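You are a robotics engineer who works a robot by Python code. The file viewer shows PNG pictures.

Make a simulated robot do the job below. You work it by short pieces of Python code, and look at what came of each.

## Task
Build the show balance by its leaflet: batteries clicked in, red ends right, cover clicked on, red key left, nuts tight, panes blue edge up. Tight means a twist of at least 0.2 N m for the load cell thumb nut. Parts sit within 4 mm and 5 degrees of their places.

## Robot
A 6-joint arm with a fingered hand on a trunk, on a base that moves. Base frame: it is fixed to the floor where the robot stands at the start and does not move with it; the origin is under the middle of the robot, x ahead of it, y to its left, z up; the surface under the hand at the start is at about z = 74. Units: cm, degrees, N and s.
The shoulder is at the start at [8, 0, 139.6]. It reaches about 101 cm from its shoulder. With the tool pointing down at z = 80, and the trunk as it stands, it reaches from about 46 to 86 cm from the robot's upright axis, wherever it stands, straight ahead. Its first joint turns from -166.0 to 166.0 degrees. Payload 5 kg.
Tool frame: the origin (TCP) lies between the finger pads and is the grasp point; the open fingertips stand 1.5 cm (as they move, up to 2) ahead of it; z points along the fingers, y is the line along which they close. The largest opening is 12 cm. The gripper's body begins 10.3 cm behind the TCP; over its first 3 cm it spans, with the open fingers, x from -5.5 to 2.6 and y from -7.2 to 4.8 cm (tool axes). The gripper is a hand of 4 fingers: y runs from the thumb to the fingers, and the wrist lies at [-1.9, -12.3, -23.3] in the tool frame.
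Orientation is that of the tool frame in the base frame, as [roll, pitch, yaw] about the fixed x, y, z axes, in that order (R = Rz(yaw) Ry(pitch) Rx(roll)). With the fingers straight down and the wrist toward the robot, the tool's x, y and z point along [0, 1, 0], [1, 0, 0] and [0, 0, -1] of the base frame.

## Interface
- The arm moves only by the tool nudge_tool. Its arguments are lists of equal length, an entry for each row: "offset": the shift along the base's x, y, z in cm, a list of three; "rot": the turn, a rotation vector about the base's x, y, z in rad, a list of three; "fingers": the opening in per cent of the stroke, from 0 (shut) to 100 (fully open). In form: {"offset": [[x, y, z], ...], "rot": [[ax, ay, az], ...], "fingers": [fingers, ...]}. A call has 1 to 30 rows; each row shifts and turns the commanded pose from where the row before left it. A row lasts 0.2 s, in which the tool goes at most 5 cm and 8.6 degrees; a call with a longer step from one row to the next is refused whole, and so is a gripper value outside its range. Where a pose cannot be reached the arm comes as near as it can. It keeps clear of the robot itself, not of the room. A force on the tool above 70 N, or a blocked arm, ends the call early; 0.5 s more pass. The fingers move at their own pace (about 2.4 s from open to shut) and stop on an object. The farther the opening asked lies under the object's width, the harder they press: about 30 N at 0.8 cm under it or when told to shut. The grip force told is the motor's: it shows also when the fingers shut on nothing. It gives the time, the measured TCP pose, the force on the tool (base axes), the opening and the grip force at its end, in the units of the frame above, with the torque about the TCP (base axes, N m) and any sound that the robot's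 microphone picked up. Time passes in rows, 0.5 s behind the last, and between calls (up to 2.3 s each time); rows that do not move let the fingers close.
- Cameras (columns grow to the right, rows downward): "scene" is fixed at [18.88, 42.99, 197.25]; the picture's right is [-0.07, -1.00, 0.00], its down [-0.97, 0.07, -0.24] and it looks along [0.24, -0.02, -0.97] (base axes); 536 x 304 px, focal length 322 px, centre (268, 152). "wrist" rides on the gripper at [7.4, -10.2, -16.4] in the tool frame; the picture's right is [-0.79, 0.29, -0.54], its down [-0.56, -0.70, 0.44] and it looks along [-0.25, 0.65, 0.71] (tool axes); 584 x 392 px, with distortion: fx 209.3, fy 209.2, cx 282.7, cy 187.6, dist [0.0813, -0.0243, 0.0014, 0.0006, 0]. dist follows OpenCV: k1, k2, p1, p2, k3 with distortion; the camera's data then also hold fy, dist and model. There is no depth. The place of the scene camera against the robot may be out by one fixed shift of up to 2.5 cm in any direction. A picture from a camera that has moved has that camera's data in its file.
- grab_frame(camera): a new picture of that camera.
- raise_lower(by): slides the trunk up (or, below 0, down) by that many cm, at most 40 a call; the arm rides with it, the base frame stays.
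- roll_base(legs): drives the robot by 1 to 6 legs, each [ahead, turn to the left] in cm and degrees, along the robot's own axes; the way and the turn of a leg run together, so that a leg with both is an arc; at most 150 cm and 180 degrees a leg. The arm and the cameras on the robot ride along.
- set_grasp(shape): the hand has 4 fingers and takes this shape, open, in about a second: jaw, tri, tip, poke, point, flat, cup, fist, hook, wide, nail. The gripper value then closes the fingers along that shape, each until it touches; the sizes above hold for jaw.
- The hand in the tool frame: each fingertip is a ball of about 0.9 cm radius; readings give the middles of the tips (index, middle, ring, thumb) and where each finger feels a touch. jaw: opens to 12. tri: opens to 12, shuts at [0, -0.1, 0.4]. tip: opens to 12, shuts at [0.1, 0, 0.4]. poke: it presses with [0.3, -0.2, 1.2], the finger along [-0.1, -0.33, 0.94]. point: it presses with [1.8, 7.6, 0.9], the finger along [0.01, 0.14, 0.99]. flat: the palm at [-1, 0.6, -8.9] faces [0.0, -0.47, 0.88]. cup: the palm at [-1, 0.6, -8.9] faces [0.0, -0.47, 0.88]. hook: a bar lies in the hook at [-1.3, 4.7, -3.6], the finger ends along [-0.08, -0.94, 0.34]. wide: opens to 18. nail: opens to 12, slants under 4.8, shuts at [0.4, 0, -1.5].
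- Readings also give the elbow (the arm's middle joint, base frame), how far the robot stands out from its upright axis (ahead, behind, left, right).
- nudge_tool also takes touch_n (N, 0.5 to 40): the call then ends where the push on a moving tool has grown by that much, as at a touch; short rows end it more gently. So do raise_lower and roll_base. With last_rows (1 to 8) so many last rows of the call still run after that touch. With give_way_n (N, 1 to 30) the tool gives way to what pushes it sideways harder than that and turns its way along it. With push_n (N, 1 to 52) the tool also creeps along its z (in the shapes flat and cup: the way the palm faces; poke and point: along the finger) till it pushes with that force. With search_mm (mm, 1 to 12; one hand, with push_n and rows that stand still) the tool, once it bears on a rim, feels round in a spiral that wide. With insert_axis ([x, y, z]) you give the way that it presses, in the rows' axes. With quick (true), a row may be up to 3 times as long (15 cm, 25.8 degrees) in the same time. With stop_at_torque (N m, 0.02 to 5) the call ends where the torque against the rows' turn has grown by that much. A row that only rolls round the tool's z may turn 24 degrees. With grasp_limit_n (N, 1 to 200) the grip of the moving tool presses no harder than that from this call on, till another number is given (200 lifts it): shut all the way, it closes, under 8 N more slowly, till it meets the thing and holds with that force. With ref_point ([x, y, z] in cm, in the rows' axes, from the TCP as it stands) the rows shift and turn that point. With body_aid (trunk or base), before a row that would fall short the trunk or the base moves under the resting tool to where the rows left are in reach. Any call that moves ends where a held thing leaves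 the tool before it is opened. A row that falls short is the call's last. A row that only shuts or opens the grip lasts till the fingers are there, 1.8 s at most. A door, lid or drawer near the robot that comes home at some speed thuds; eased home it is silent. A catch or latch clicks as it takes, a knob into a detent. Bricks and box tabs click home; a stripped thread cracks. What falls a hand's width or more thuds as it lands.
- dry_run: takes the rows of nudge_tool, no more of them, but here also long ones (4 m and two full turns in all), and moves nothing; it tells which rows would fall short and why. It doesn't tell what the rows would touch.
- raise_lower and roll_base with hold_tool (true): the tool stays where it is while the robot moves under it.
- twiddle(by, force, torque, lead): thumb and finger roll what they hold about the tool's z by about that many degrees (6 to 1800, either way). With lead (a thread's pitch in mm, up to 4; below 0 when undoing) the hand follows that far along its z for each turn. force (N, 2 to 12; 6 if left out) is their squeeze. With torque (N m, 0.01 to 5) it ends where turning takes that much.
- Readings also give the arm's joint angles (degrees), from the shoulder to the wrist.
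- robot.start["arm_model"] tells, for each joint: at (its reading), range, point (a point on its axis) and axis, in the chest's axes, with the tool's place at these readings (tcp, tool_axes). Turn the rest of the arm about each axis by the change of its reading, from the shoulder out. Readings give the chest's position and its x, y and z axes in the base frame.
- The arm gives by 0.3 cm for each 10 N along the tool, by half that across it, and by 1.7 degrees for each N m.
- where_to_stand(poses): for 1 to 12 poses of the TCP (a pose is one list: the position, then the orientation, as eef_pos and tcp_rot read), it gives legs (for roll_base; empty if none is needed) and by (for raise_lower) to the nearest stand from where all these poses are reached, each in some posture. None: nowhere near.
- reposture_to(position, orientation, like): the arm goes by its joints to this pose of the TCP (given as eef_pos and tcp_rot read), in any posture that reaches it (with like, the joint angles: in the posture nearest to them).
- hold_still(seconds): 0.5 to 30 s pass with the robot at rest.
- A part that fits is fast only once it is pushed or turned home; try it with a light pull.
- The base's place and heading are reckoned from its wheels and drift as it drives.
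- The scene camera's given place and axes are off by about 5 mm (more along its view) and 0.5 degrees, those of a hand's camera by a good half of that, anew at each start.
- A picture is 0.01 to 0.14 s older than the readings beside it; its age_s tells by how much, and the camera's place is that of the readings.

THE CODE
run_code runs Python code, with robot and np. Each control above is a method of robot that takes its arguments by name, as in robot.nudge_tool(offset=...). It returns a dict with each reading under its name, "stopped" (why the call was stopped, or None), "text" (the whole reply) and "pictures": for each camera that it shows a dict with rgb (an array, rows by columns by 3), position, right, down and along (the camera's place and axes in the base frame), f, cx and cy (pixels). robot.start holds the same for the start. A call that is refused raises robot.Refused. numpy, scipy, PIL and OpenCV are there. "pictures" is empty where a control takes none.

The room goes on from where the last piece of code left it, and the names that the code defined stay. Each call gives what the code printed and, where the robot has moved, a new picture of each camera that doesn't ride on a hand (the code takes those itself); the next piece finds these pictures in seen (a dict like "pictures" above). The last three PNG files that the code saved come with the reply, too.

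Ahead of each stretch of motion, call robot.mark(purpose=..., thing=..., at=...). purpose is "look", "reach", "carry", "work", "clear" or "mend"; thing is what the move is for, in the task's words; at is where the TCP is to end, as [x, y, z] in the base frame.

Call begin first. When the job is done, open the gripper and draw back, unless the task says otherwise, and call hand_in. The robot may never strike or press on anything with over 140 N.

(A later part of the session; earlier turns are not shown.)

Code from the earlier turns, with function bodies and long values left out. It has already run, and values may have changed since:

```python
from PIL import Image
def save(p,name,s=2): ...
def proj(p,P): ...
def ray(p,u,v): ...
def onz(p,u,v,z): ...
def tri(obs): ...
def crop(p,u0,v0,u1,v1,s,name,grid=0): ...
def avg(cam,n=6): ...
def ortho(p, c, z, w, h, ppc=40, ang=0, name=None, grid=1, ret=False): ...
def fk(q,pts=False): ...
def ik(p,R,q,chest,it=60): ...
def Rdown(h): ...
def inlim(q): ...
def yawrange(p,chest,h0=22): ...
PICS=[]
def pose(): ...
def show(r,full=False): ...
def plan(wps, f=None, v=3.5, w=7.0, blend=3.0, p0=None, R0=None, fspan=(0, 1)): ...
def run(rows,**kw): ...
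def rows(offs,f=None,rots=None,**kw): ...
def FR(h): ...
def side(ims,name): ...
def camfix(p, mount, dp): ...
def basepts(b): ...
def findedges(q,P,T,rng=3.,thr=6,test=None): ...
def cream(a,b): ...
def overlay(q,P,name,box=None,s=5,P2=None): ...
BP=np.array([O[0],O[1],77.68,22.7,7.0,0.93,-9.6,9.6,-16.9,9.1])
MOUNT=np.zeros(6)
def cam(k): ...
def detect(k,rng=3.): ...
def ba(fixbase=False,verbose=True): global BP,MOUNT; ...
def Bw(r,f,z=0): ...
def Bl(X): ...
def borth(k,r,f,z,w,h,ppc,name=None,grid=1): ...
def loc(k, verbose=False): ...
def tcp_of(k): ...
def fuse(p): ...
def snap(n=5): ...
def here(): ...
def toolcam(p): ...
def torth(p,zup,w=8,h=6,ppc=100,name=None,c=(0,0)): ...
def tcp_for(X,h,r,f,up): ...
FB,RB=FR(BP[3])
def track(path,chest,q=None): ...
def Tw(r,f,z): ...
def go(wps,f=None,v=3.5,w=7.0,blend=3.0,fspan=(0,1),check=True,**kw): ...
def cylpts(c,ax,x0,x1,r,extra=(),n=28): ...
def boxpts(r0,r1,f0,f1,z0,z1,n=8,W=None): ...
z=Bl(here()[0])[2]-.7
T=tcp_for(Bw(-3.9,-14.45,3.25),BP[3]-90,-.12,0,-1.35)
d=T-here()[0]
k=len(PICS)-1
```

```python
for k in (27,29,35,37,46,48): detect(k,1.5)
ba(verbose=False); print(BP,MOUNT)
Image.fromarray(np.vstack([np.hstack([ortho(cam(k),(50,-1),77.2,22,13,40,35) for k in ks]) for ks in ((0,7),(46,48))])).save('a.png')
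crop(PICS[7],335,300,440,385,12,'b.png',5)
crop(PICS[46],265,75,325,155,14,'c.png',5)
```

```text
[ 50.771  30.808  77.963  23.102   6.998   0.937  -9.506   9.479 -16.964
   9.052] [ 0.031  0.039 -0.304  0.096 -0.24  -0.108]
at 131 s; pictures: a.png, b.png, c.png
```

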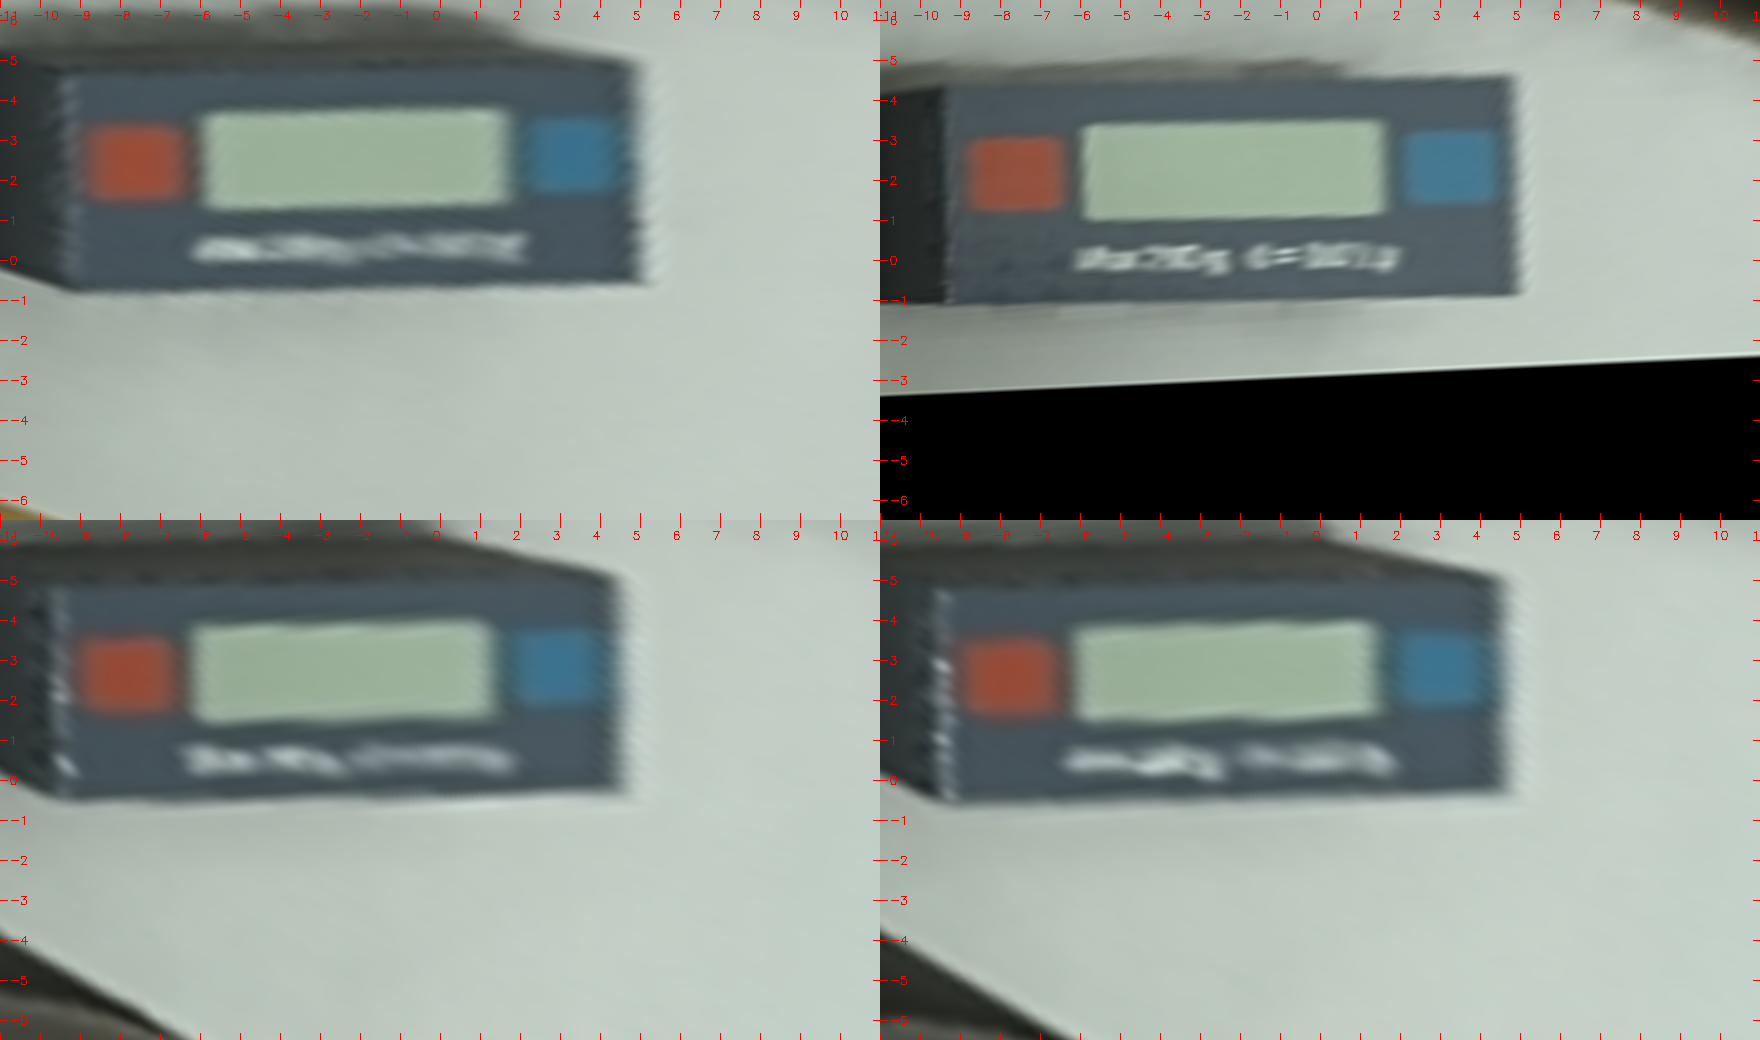

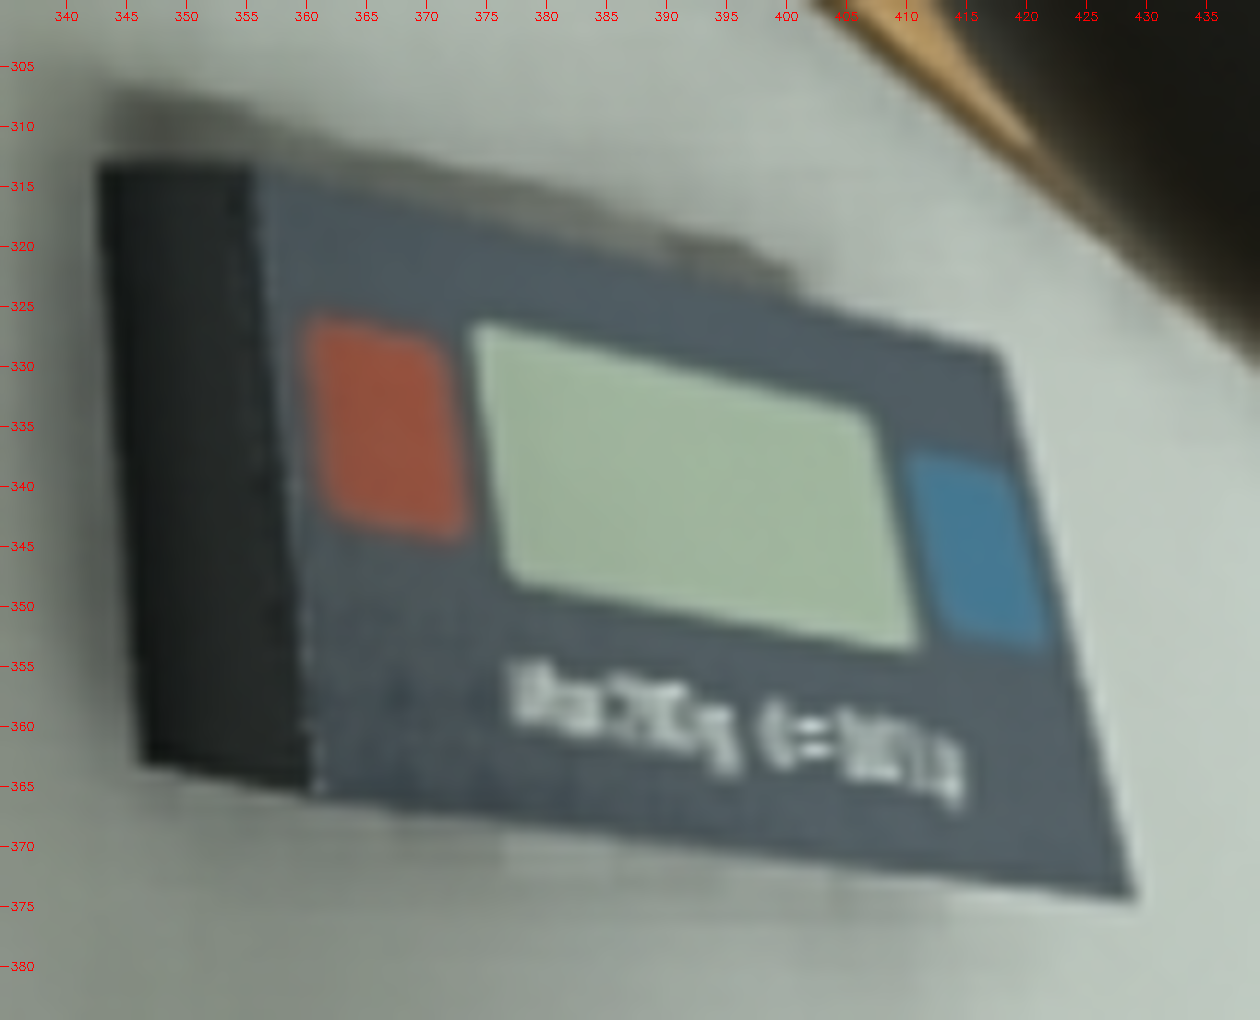

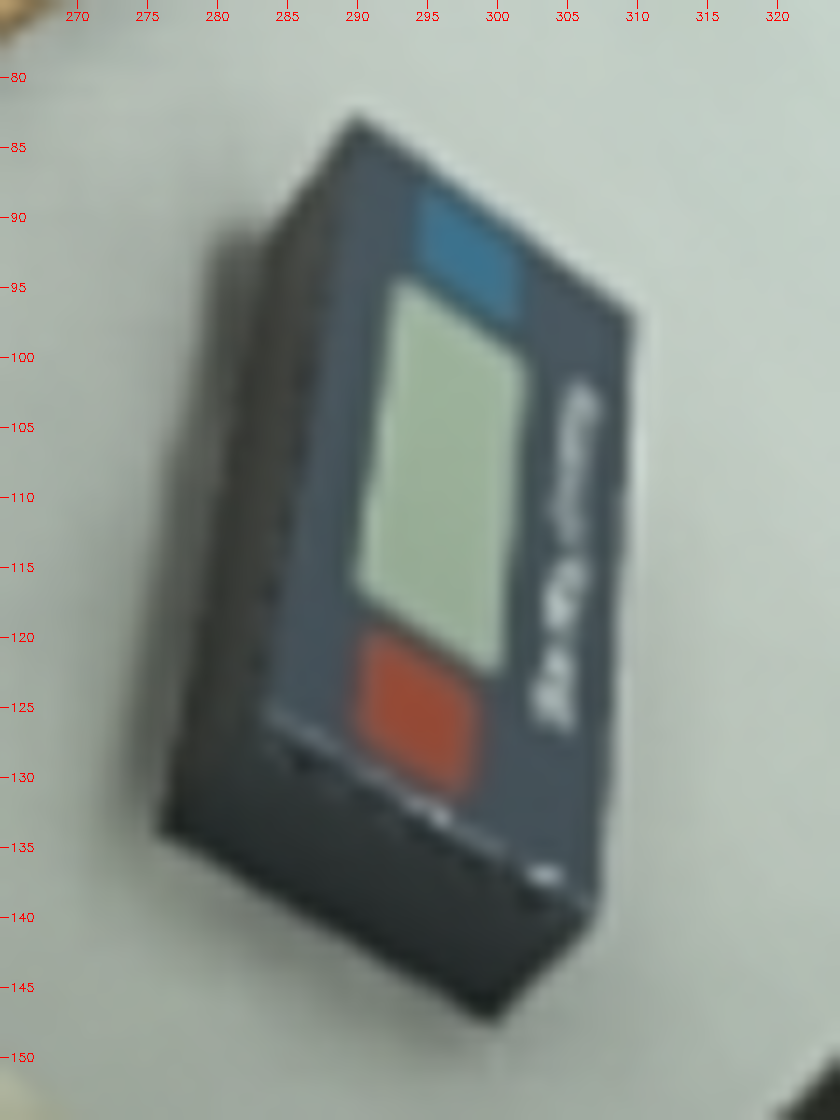

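```python
cs={}
for nm,a,b in (('BL',(355.3,313.3),(283.3,125.5)),('BR',(417.8,328.5),(289.8,82.3)),('FR',(429.3,374.6),(309.8,97)),('FL',(360.3,366.2),(307.3,140.3)),('bl',(342.6,313),(275.5,134)),('fl',(346.3,363.4),(299.7,147.8))):
    cs[nm],e=tri([(cam(7),*a),(cam(46),*b)]); print(nm,cs[nm],np.round(e,1).tolist())
CV=np.mean([cs[n] for n in ('BL','BR','FR','FL')],0); d=cs['BR']-cs['BL']+cs['FR']-cs['FL']; print(CV,np.linalg.norm(d)/2,np.degrees(np.arctan2(d[0],-d[1])),np.linalg.norm(cs['BL']-cs['FL']),np.linalg.norm(cs['BR']-cs['FR']))
side([borth(k,r,-13.15,1.0,3,7,120,grid=.5) for k,r in ((11,-6.65),(16,-6.65),(30,6.65),(29,6.65))],'a.png')
```

```text
BL [48.745  8.639 76.466] [[0.0, -0.0], [-0.0, 0.0]]
BR [57.456 -3.24  76.43 ] [[-0.1, 0.0], [0.0, -0.0]]
FR [52.931 -6.758 76.33 ] [[-0.3, 0.0], [0.1, -0.2]]
FL [44.234  5.225 76.322] [[0.2, -0.0], [-0.0, 0.1]]
bl [48.9    8.566 73.826] [[-0.1, 0.0], [0.0, -0.1]]
fl [44.239  5.188 73.863] [[-0.1, 0.0], [0.0, -0.0]]
[50.842  0.966 76.387] 14.767957285995445 36.110844672732824 5.659036308593764 5.7328266960499805
at 131 s; pictures: a.png
```

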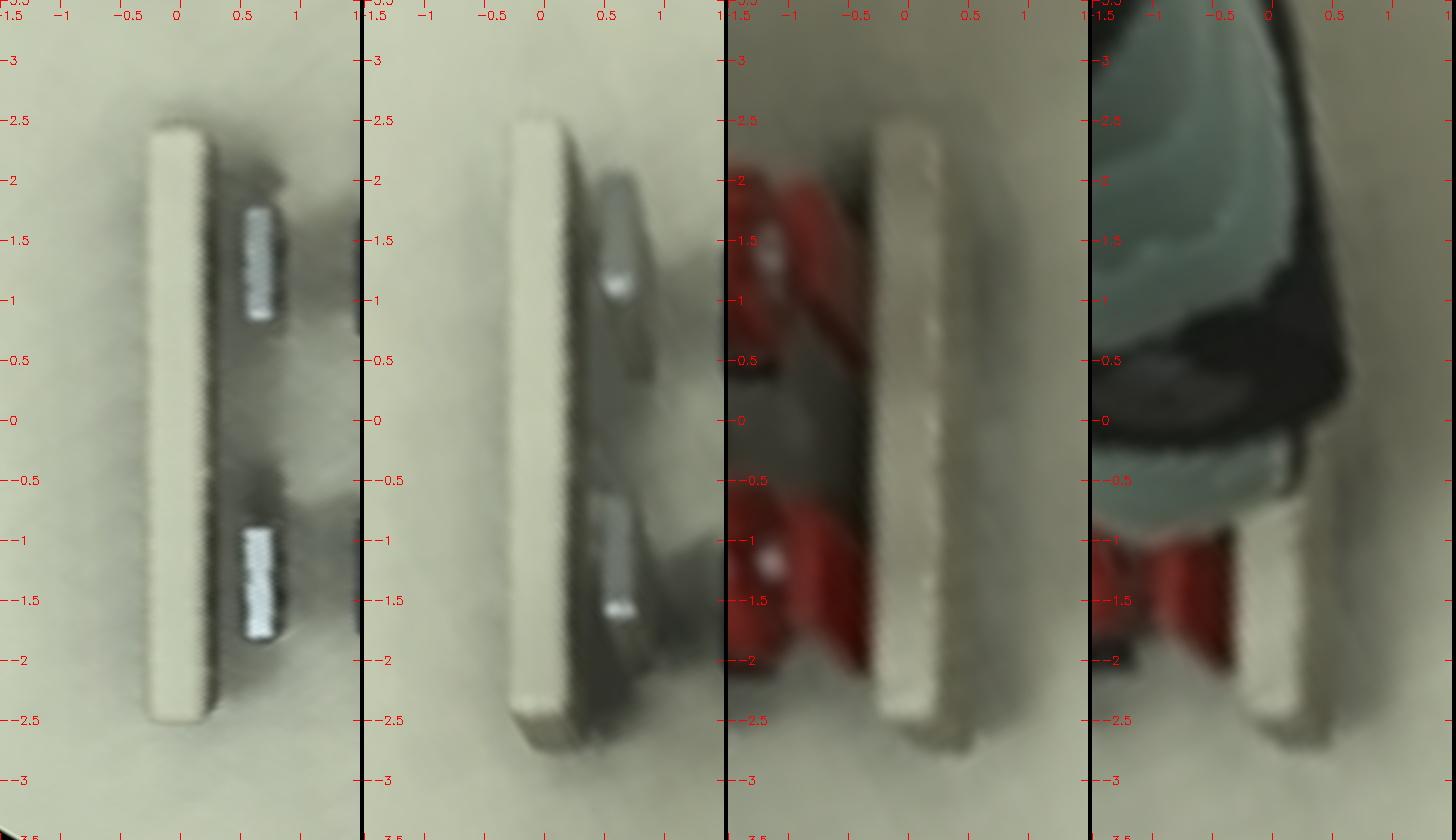

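```python
X=np.array([50.65,1.3,81.5])
robot.mark(purpose='reach',thing='cover',at=[X[0],X[1],75.9])
p0=here()[0]
go([(p0+[.5,-1,3.5],Rdown(-60)),(X+[-1.5,3,3],Rdown(30)),(X,Rdown(36.1))],f=60,v=3,w=7.5,blend=2.5)
p=snap(); k=len(PICS)-1; q=loc(k); save(p,'b.png',3)
side([ortho(cam(k),X,z,20,10,44,36.1) for z in (76.4,76.8)],'a.png')
```

```text
t134.6 pos [50.67, 1.3, 81.24] h 36.0 z [0.004, 0.007, -1.0] F [0.8, -0.2, 0.9] M [0.02, 0.02, 0.0] w 6.92 gf 0.0 stop: None
    fingertips: [[-0.01, 4.49, 0.48], [-1.04, -0.39, -5.62], [-3.33, -0.84, -6.54], [-0.06, -4.63, 0.28]]
    joints allow a turn about the tool's z of: [200.0, -130.0]
pic 50
loc 50 [ 0.032 -0.008  0.148  0.064 -0.011 -0.023] 53 rms 0.38
at 135 s; pictures: scene, b.png, a.png
```

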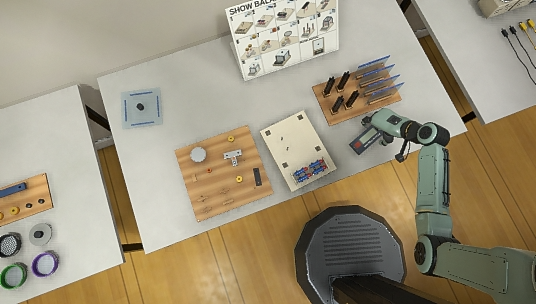

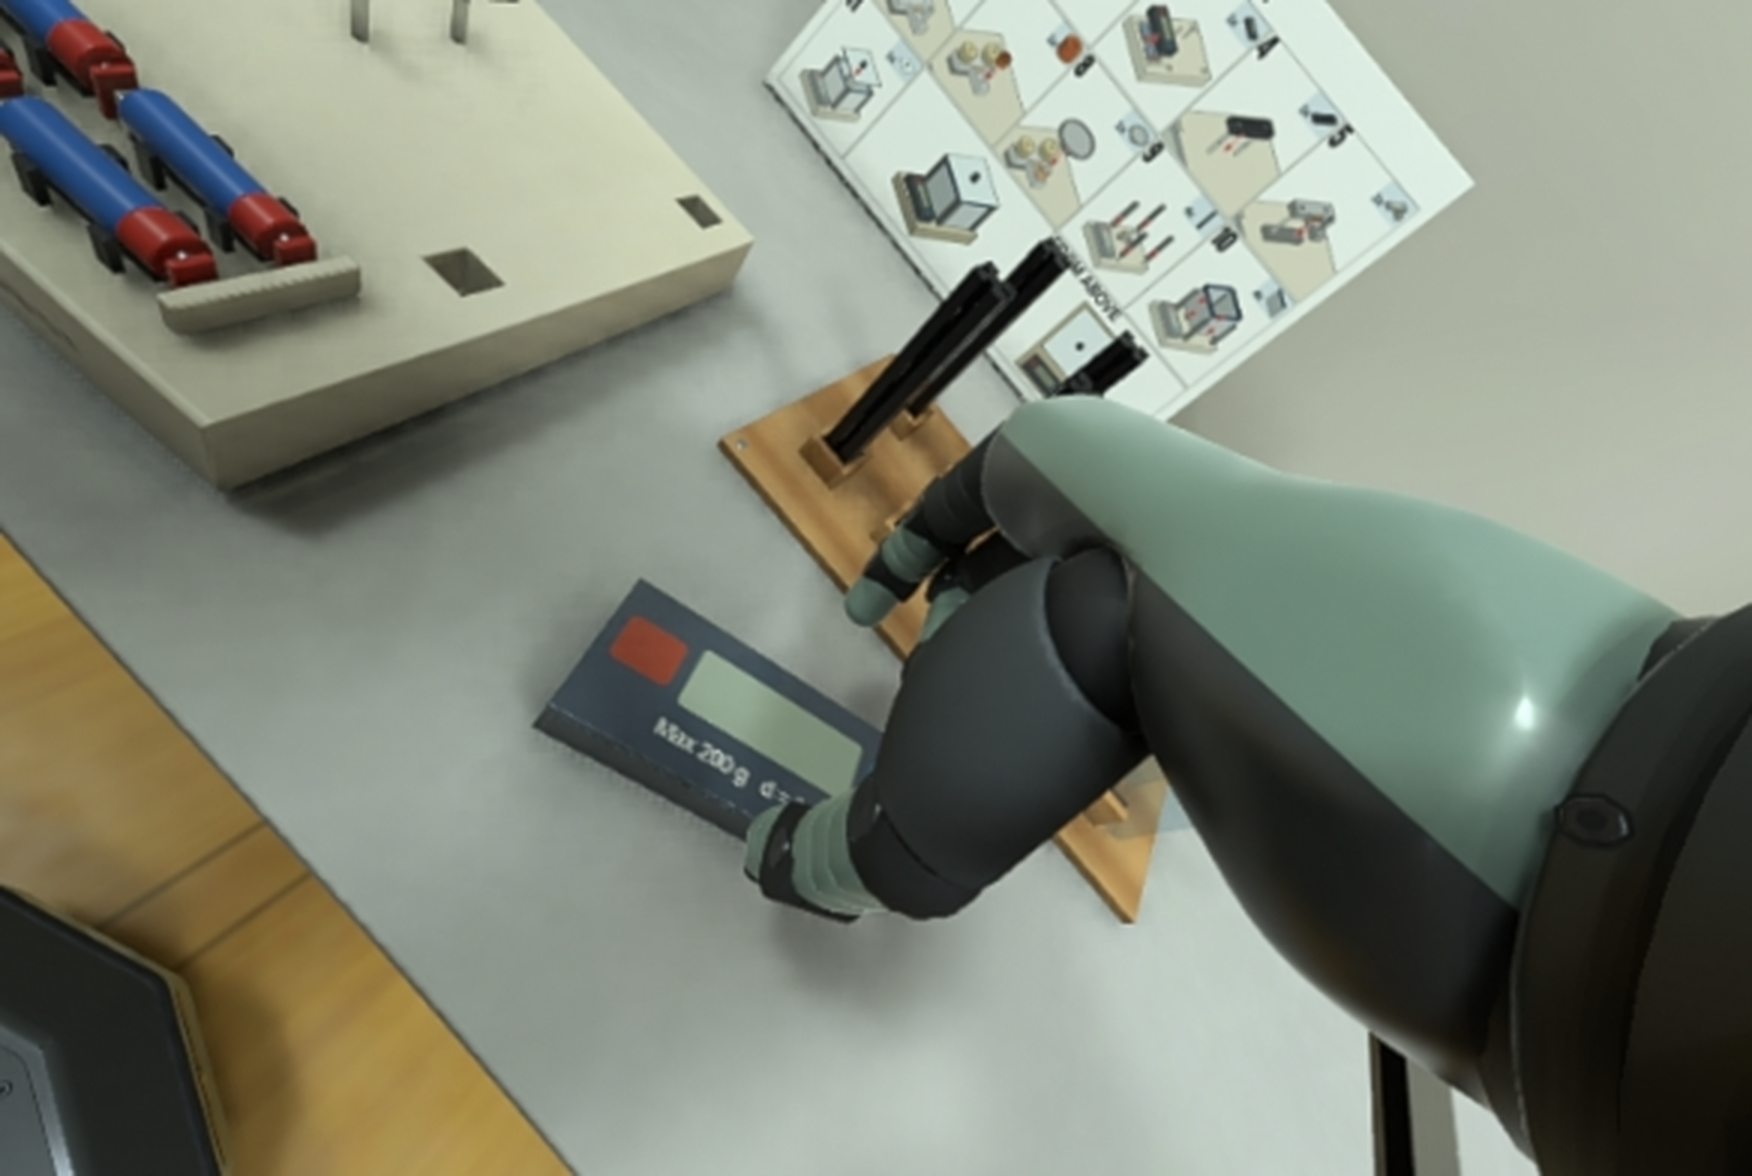

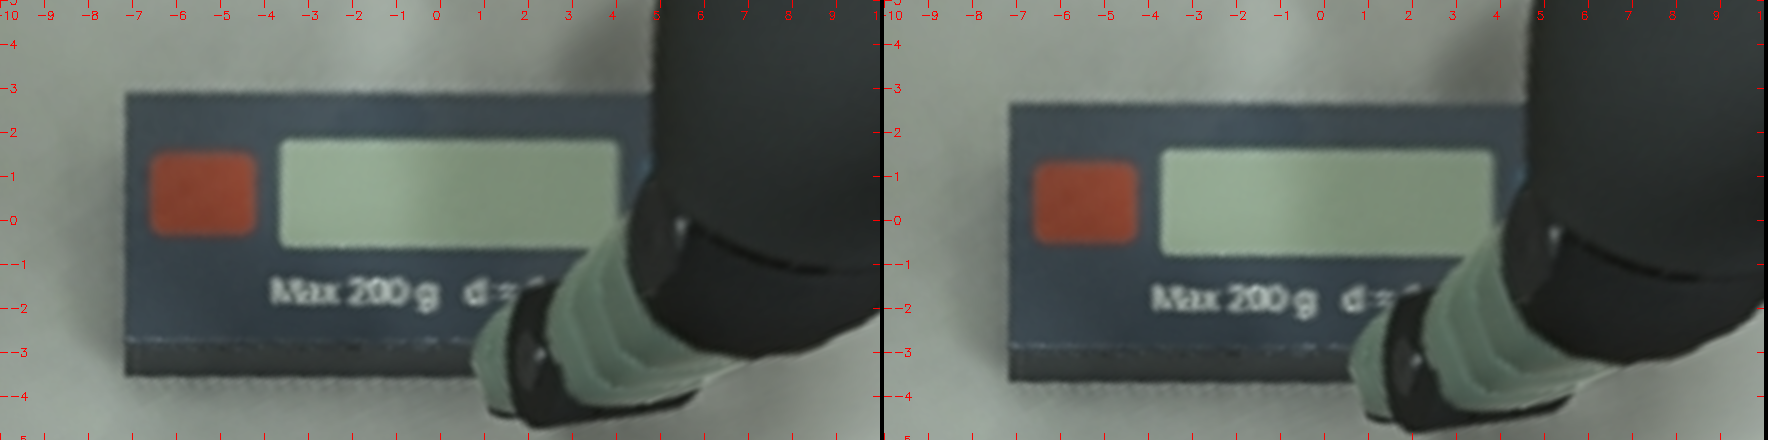

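```python
F36,R36=FR(36.1); CV=np.array([50.65,1.3,76.52])+.18*R36
go([((CV[0],CV[1],78.5),Rdown(36.1)),((CV[0],CV[1],75.85),None)],v=1.5,blend=.5)
r=rows([[0,0,0]]*3,f=0,grasp_limit_n=15)
robot.mark(purpose='carry',thing='cover',at=Bw(0,-13.17,1.8).tolist())
pg=snap(); zg=here()[0][2]; UP=76.52-zg; print(UP)
r=rows([[0,0,.5],[0,0,1],[0,0,1.5],[0,0,1.5],[0,0,1]])
p=snap(); Image.fromarray(np.vstack([torth(pg,UP,18,8,90),torth(p,UP,18,8,90)])).save('a.png')
```

```text
t136.2 pos [50.66, 1.23, 75.73] h 36.0 z [0.002, -0.005, -1.0] F [-1.0, -0.2, 0.4] M [-0.01, 0.0, 0.05] w 6.92 gf 0.2 stop: None
    fingertips: [[-0.01, 4.49, 0.48], [-1.04, -0.39, -5.62], [-3.33, -0.84, -6.54], [-0.06, -4.63, 0.28]]
    joints allow a turn about the tool's z of: [200.0, -120.0]
t138.1 pos [50.66, 1.22, 75.77] h 36.0 z [0.003, -0.007, -1.0] F [0.7, -0.9, 0.6] M [0.02, 0.05, 0.0] w 4.96 gf 15.0 stop: None
    mean force: [-0.04, 0.04, 0.25]
    fingertips: [[0.04, 3.47, 0.53], [-1.09, -0.55, -6.7], [-3.27, -0.67, -7.5], [-0.04, -3.6, 0.37]]
    touch: [[-0.03, 2.84, 0.47], -, -, [-0.06, -2.88, 0.37]]
    joints allow a turn about the tool's z of: [200.0, -120.0]
pic 51
0.8029891351260545
t139.6 pos [50.67, 1.14, 81.37] h 36.0 z [0.003, -0.007, -1.0] F [0.0, 0.2, -0.7] M [0.02, 0.01, 0.01] w 4.93 gf 15.1 stop: None
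    fingertips: [[0.04, 3.47, 0.53], [-1.17, -0.35, -6.91], [-3.24, -0.49, -7.77], [-0.04, -3.6, 0.37]]
    touch: [[-0.02, 2.79, 0.5], -, -, [-0.01, -2.82, 0.4]]
    joints allow a turn about the tool's z of: [200.0, -130.0]
pic 52
at 140 s; pictures: scene, a.png
```

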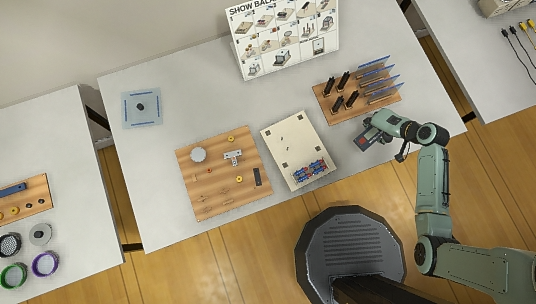

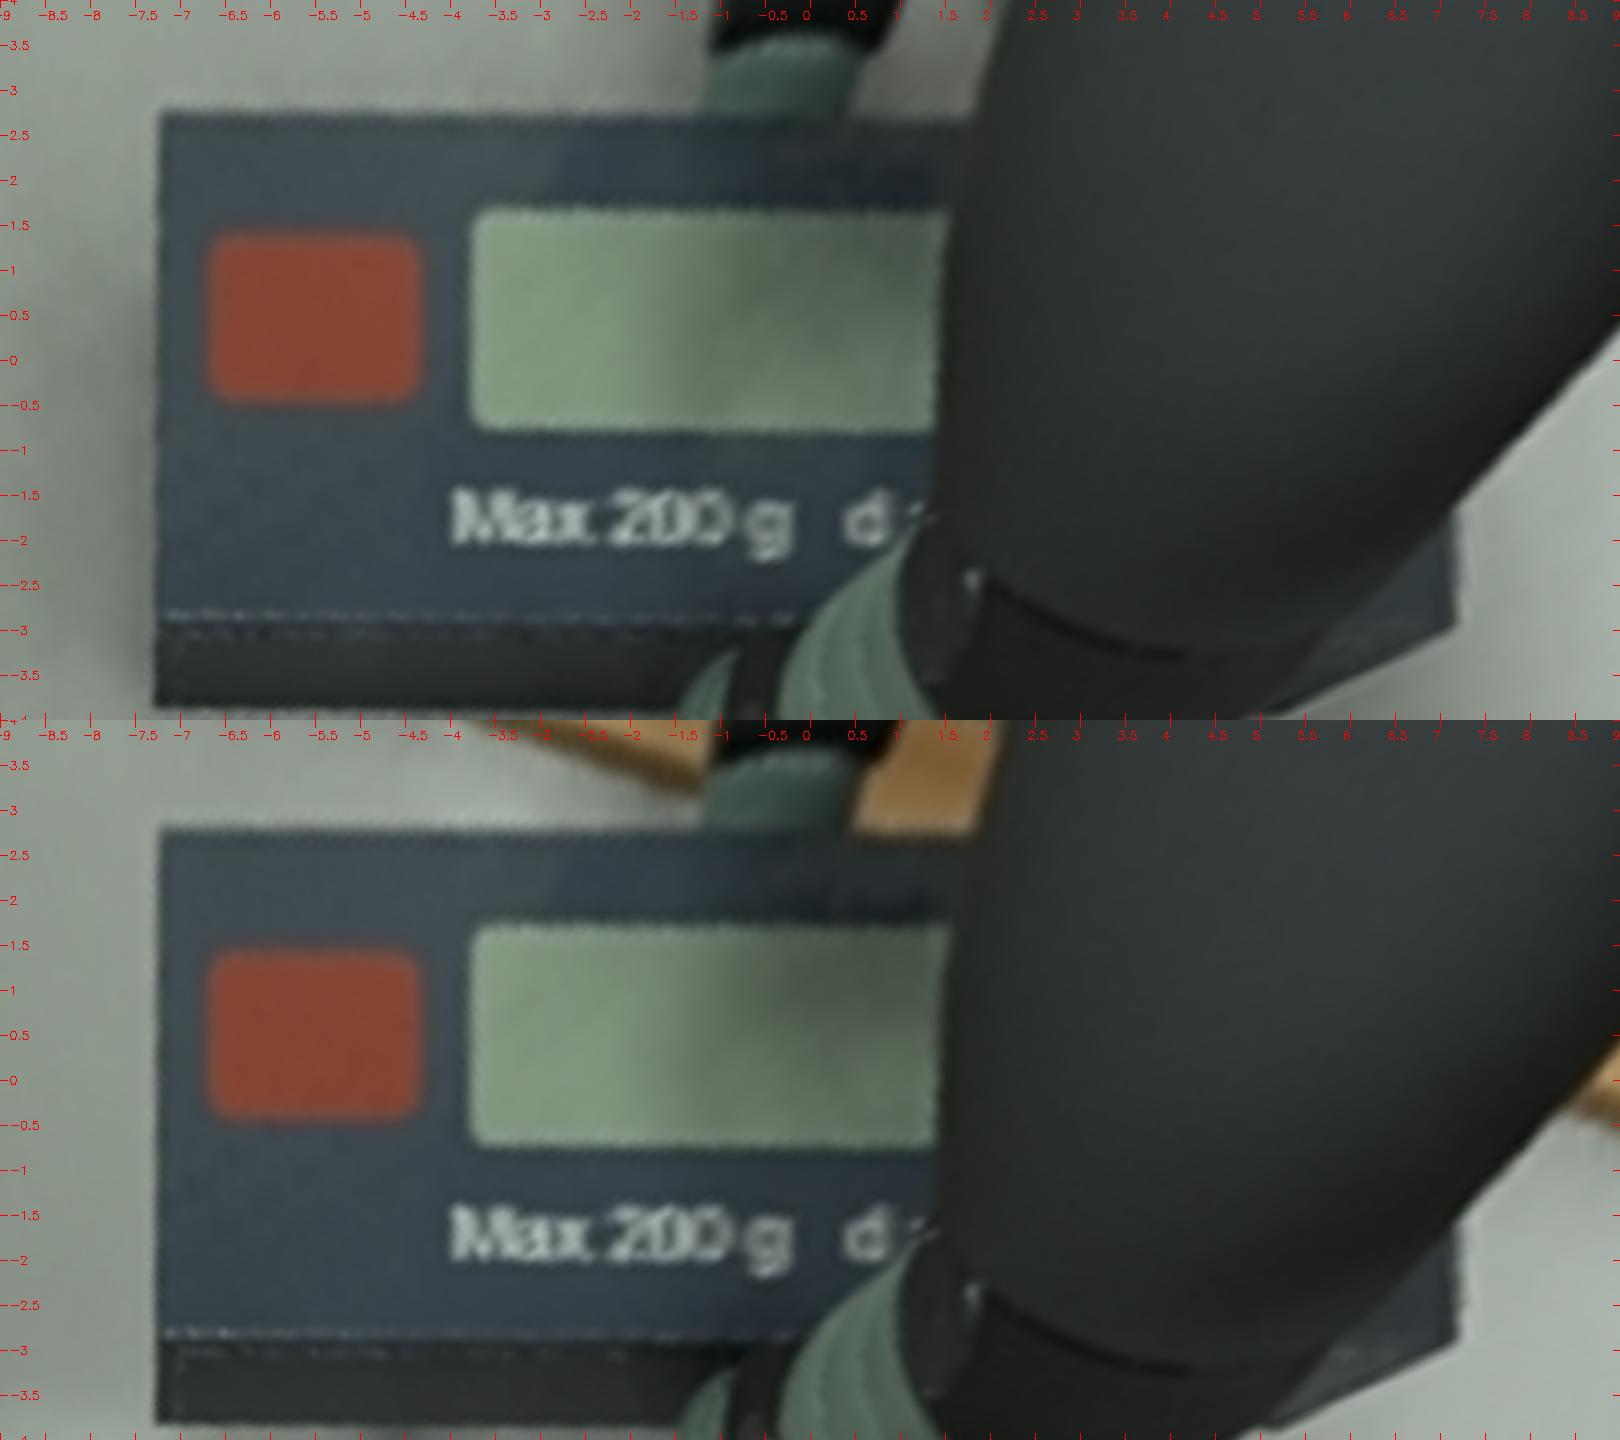

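```python
h=BP[3]+.3; T=tcp_for(Bw(0,-13.17,2.3),h,.03,.02,-1.84)
robot.mark(purpose='carry',thing='cover',at=(T-[0,0,2.3]).tolist())
p0=here()[0]
go([(p0+[-1.5,3,3],None),(T+[.5,-1,2],Rdown(h)),(T,None)],v=3,w=5,blend=2)
p=snap(); k=len(PICS)-1; q=loc(k); L=Bl(here()[0]); print(L)
Image.fromarray(np.vstack([borth(k,0,-13.17,L[2]+.68,18,8,90,grid=.5),borth(k,0,-13.17,L[2]-1.84,18,8,90,grid=.5)])).save('a.png')
```

```text
t142.4 pos [38.69, 25.74, 82.15] h 23.5 z [-0.008, 0.0, -1.0] F [-0.3, 0.8, -0.2] M [0.0, 0.05, 0.0] w 4.93 gf 15.5 stop: None
    fingertips: [[0.04, 3.47, 0.53], [-1.17, -0.35, -6.91], [-3.24, -0.49, -7.77], [-0.04, -3.6, 0.37]]
    touch: [[0.02, 2.81, 0.45], -, -, [-0.03, -2.89, 0.38]]
    joints allow a turn about the tool's z of: [110.0, -170.0]
pic 53
loc 53 [-0.079 -0.022 -0.029 -0.011 -0.003  0.018] 54 rms 0.29
[ -0.005 -13.173   4.154]
at 142 s; pictures: scene, a.png
```

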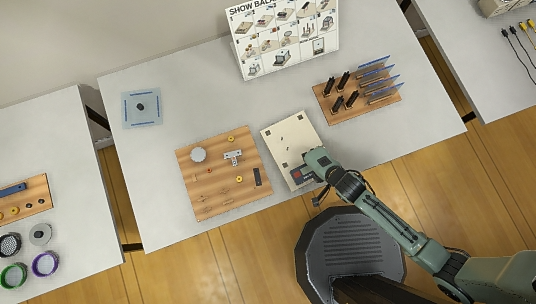

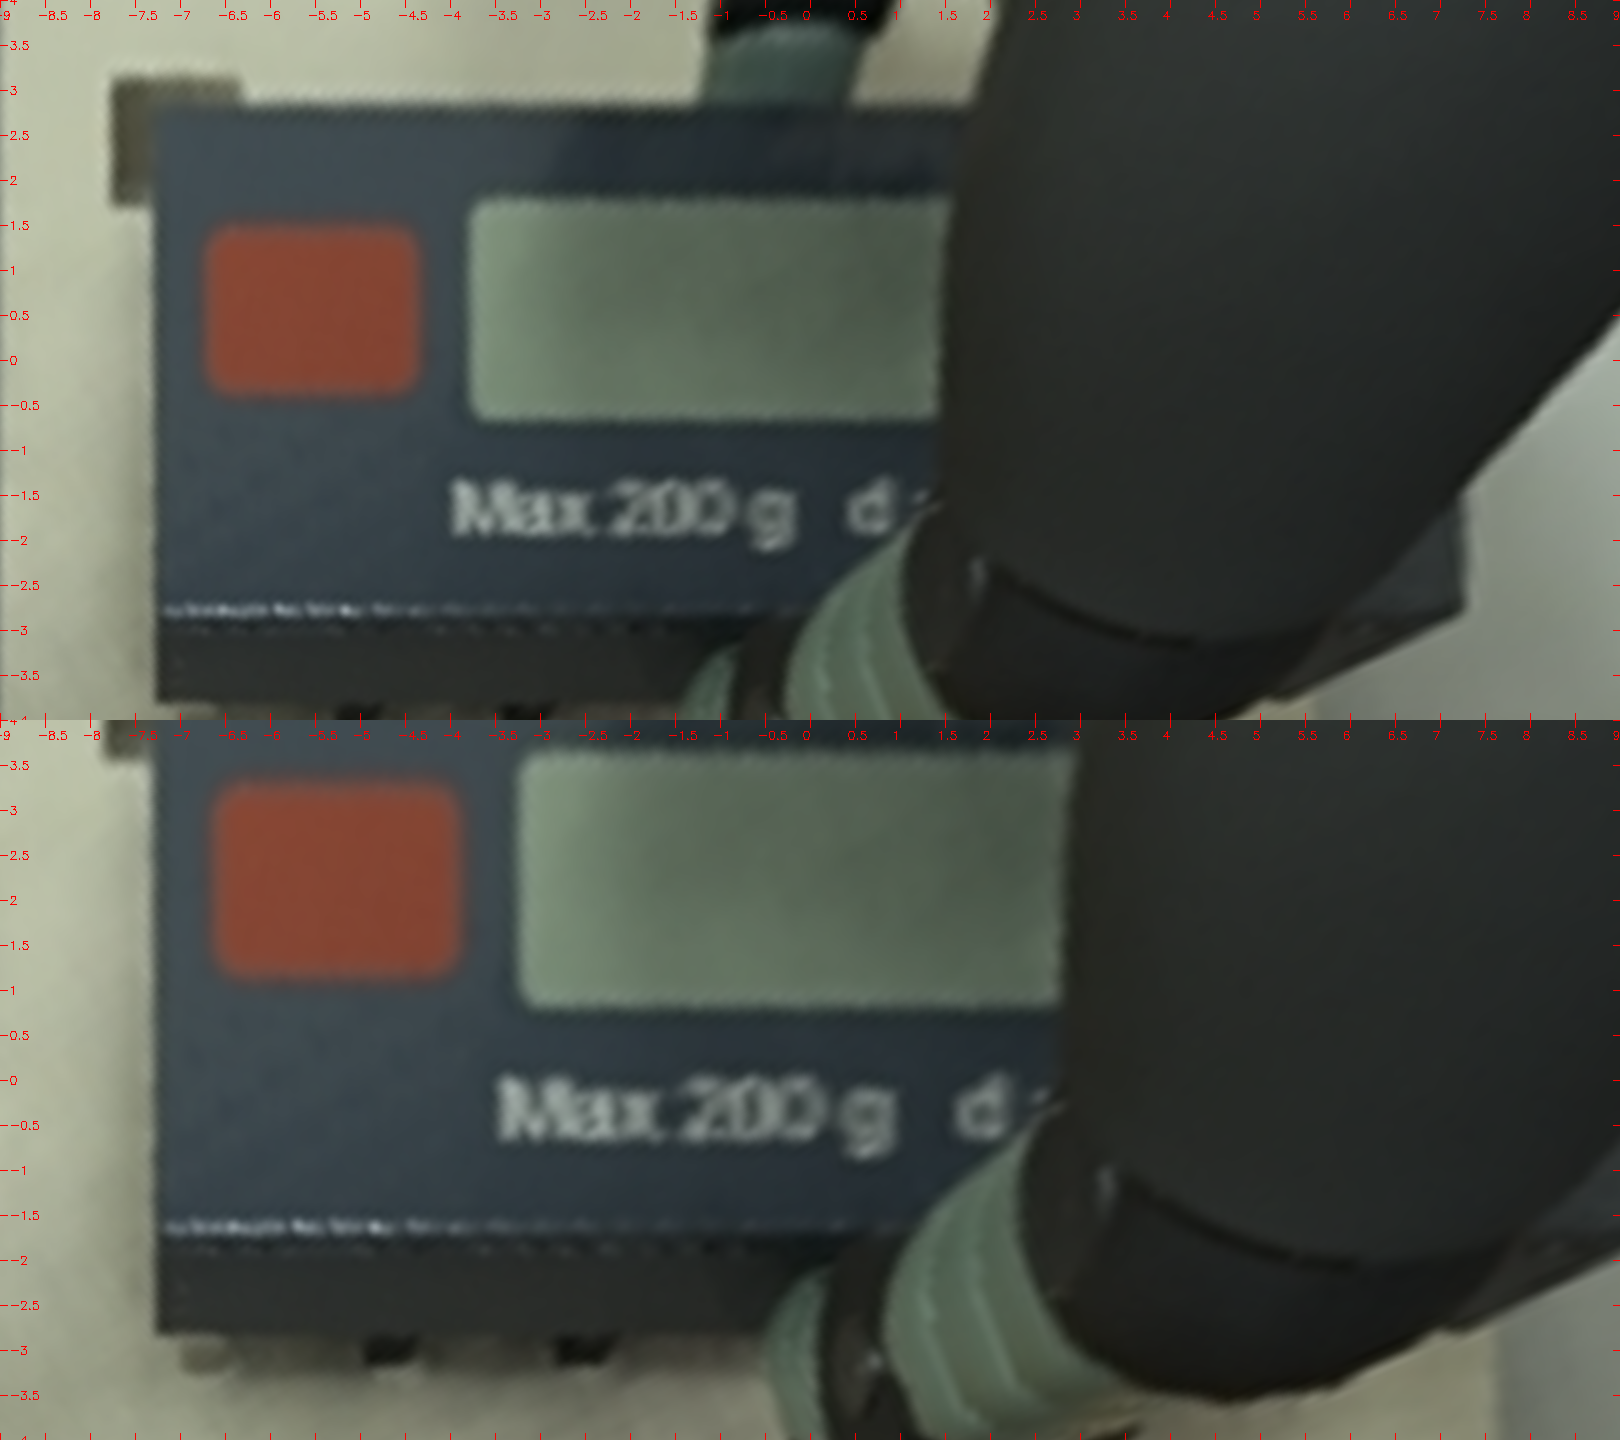

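```python
robot.mark(purpose='work',thing='cover',at=Bw(0,-13.17,1.84).tolist())
r=rows([[0,0,-.35]]*3+[[0,0,-.25]]*9,touch_n=18,grasp_limit_n=22)
p=snap(); k=len(PICS)-1; q=loc(k); L=Bl(here()[0]); print(L)
Image.fromarray(np.vstack([borth(k,0,-13.17,2.52,18,8,90,grid=.5),borth(k,0,-13.17,0,18,8,90,grid=.5)])).save('a.png')
```

```text
t145.5 pos [38.71, 25.68, 79.76] h 23.4 z [-0.007, 0.003, -1.0] F [0.8, -0.9, 2.4] M [-0.01, 0.08, -0.06] w 4.94 gf 22.1 stop: stopped in row 12: the force on the tool changed by as much as was asked; the commanded pose now lies on the row's line, as far along as the tool got
    fingertips: [[0.06, 3.3, 0.35], [-1.17, -0.35, -6.91], [-3.24, -0.49, -7.77], [-0.12, -3.67, 0.24]]
    touch: [[-0.03, 2.78, 0.39], -, -, [-0.08, -2.89, 0.28]]
    joints allow a turn about the tool's z of: [150.0, -190.0]
    heard: snap
    stopped in row 12: the force on the tool changed by as much as was asked; the commanded pose now lies on the row's line, as far along as the tool got
pic 54
loc 54 [ 0.022  0.019 -0.099 -0.036  0.024  0.052] 56 rms 0.35
[ -0.023 -13.066   1.762]
at 145 s; pictures: scene, a.png
```

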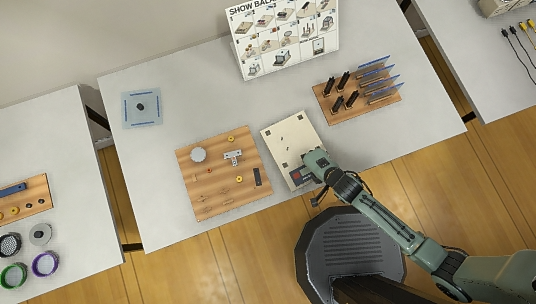

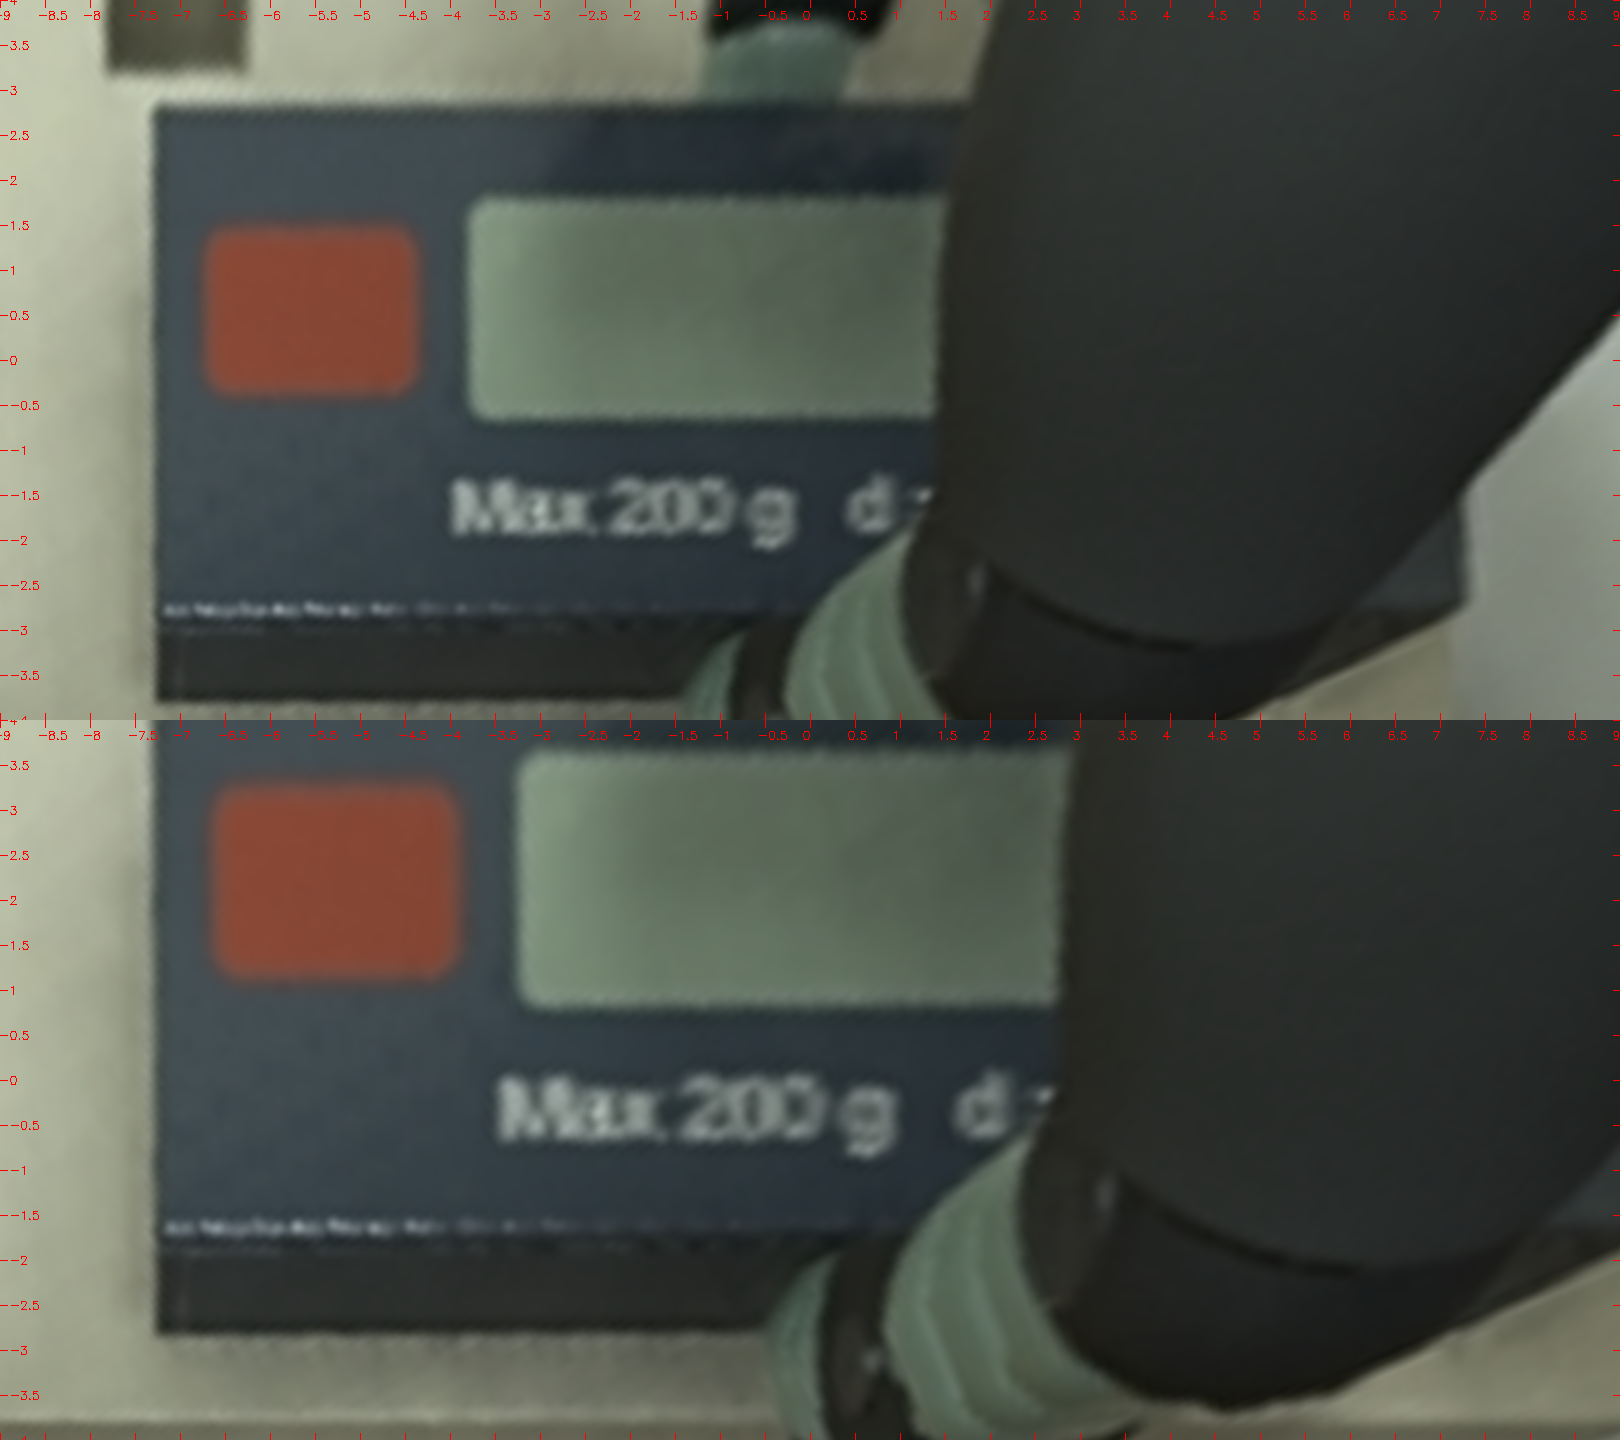

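```python
r=rows([[0,0,.1]]*5,touch_n=5)
p=snap(); k=len(PICS)-1; q=loc(k); print(Bl(here()[0]))
SP=np.array([38.6,44.9,75.4])
Image.fromarray(np.vstack([np.hstack([ortho(cam(k),SP,75.4,7,10,80,8,grid=1) for k in ks]) for ks in ((0,7,9),(11,13,35))])).save('a.png')
```

```text
t147.2 pos [38.71, 25.68, 79.78] h 23.4 z [-0.007, 0.003, -1.0] F [-0.6, -0.2, -0.9] M [-0.02, 0.0, -0.05] w 4.9 gf 21.9 stop: stopped in row 5: the force on the tool changed by as much as was asked; the commanded pose now lies on the row's line, as far along as the tool got
    fingertips: [[0.06, 3.3, 0.35], [-1.17, -0.35, -6.91], [-3.24, -0.49, -7.77], [-0.12, -3.67, 0.24]]
    touch: [[0.04, 2.73, 0.51], -, -, [-0.08, -2.88, 0.27]]
    joints allow a turn about the tool's z of: [150.0, -190.0]
    stopped in row 5: the force on the tool changed by as much as was asked; the commanded pose now lies on the row's line, as far along as the tool got
pic 55
loc 55 [ 0.01   0.005 -0.073 -0.024  0.001  0.051] 56 rms 0.31
[ -0.011 -13.085   1.813]
at 147 s; pictures: scene, a.png
```

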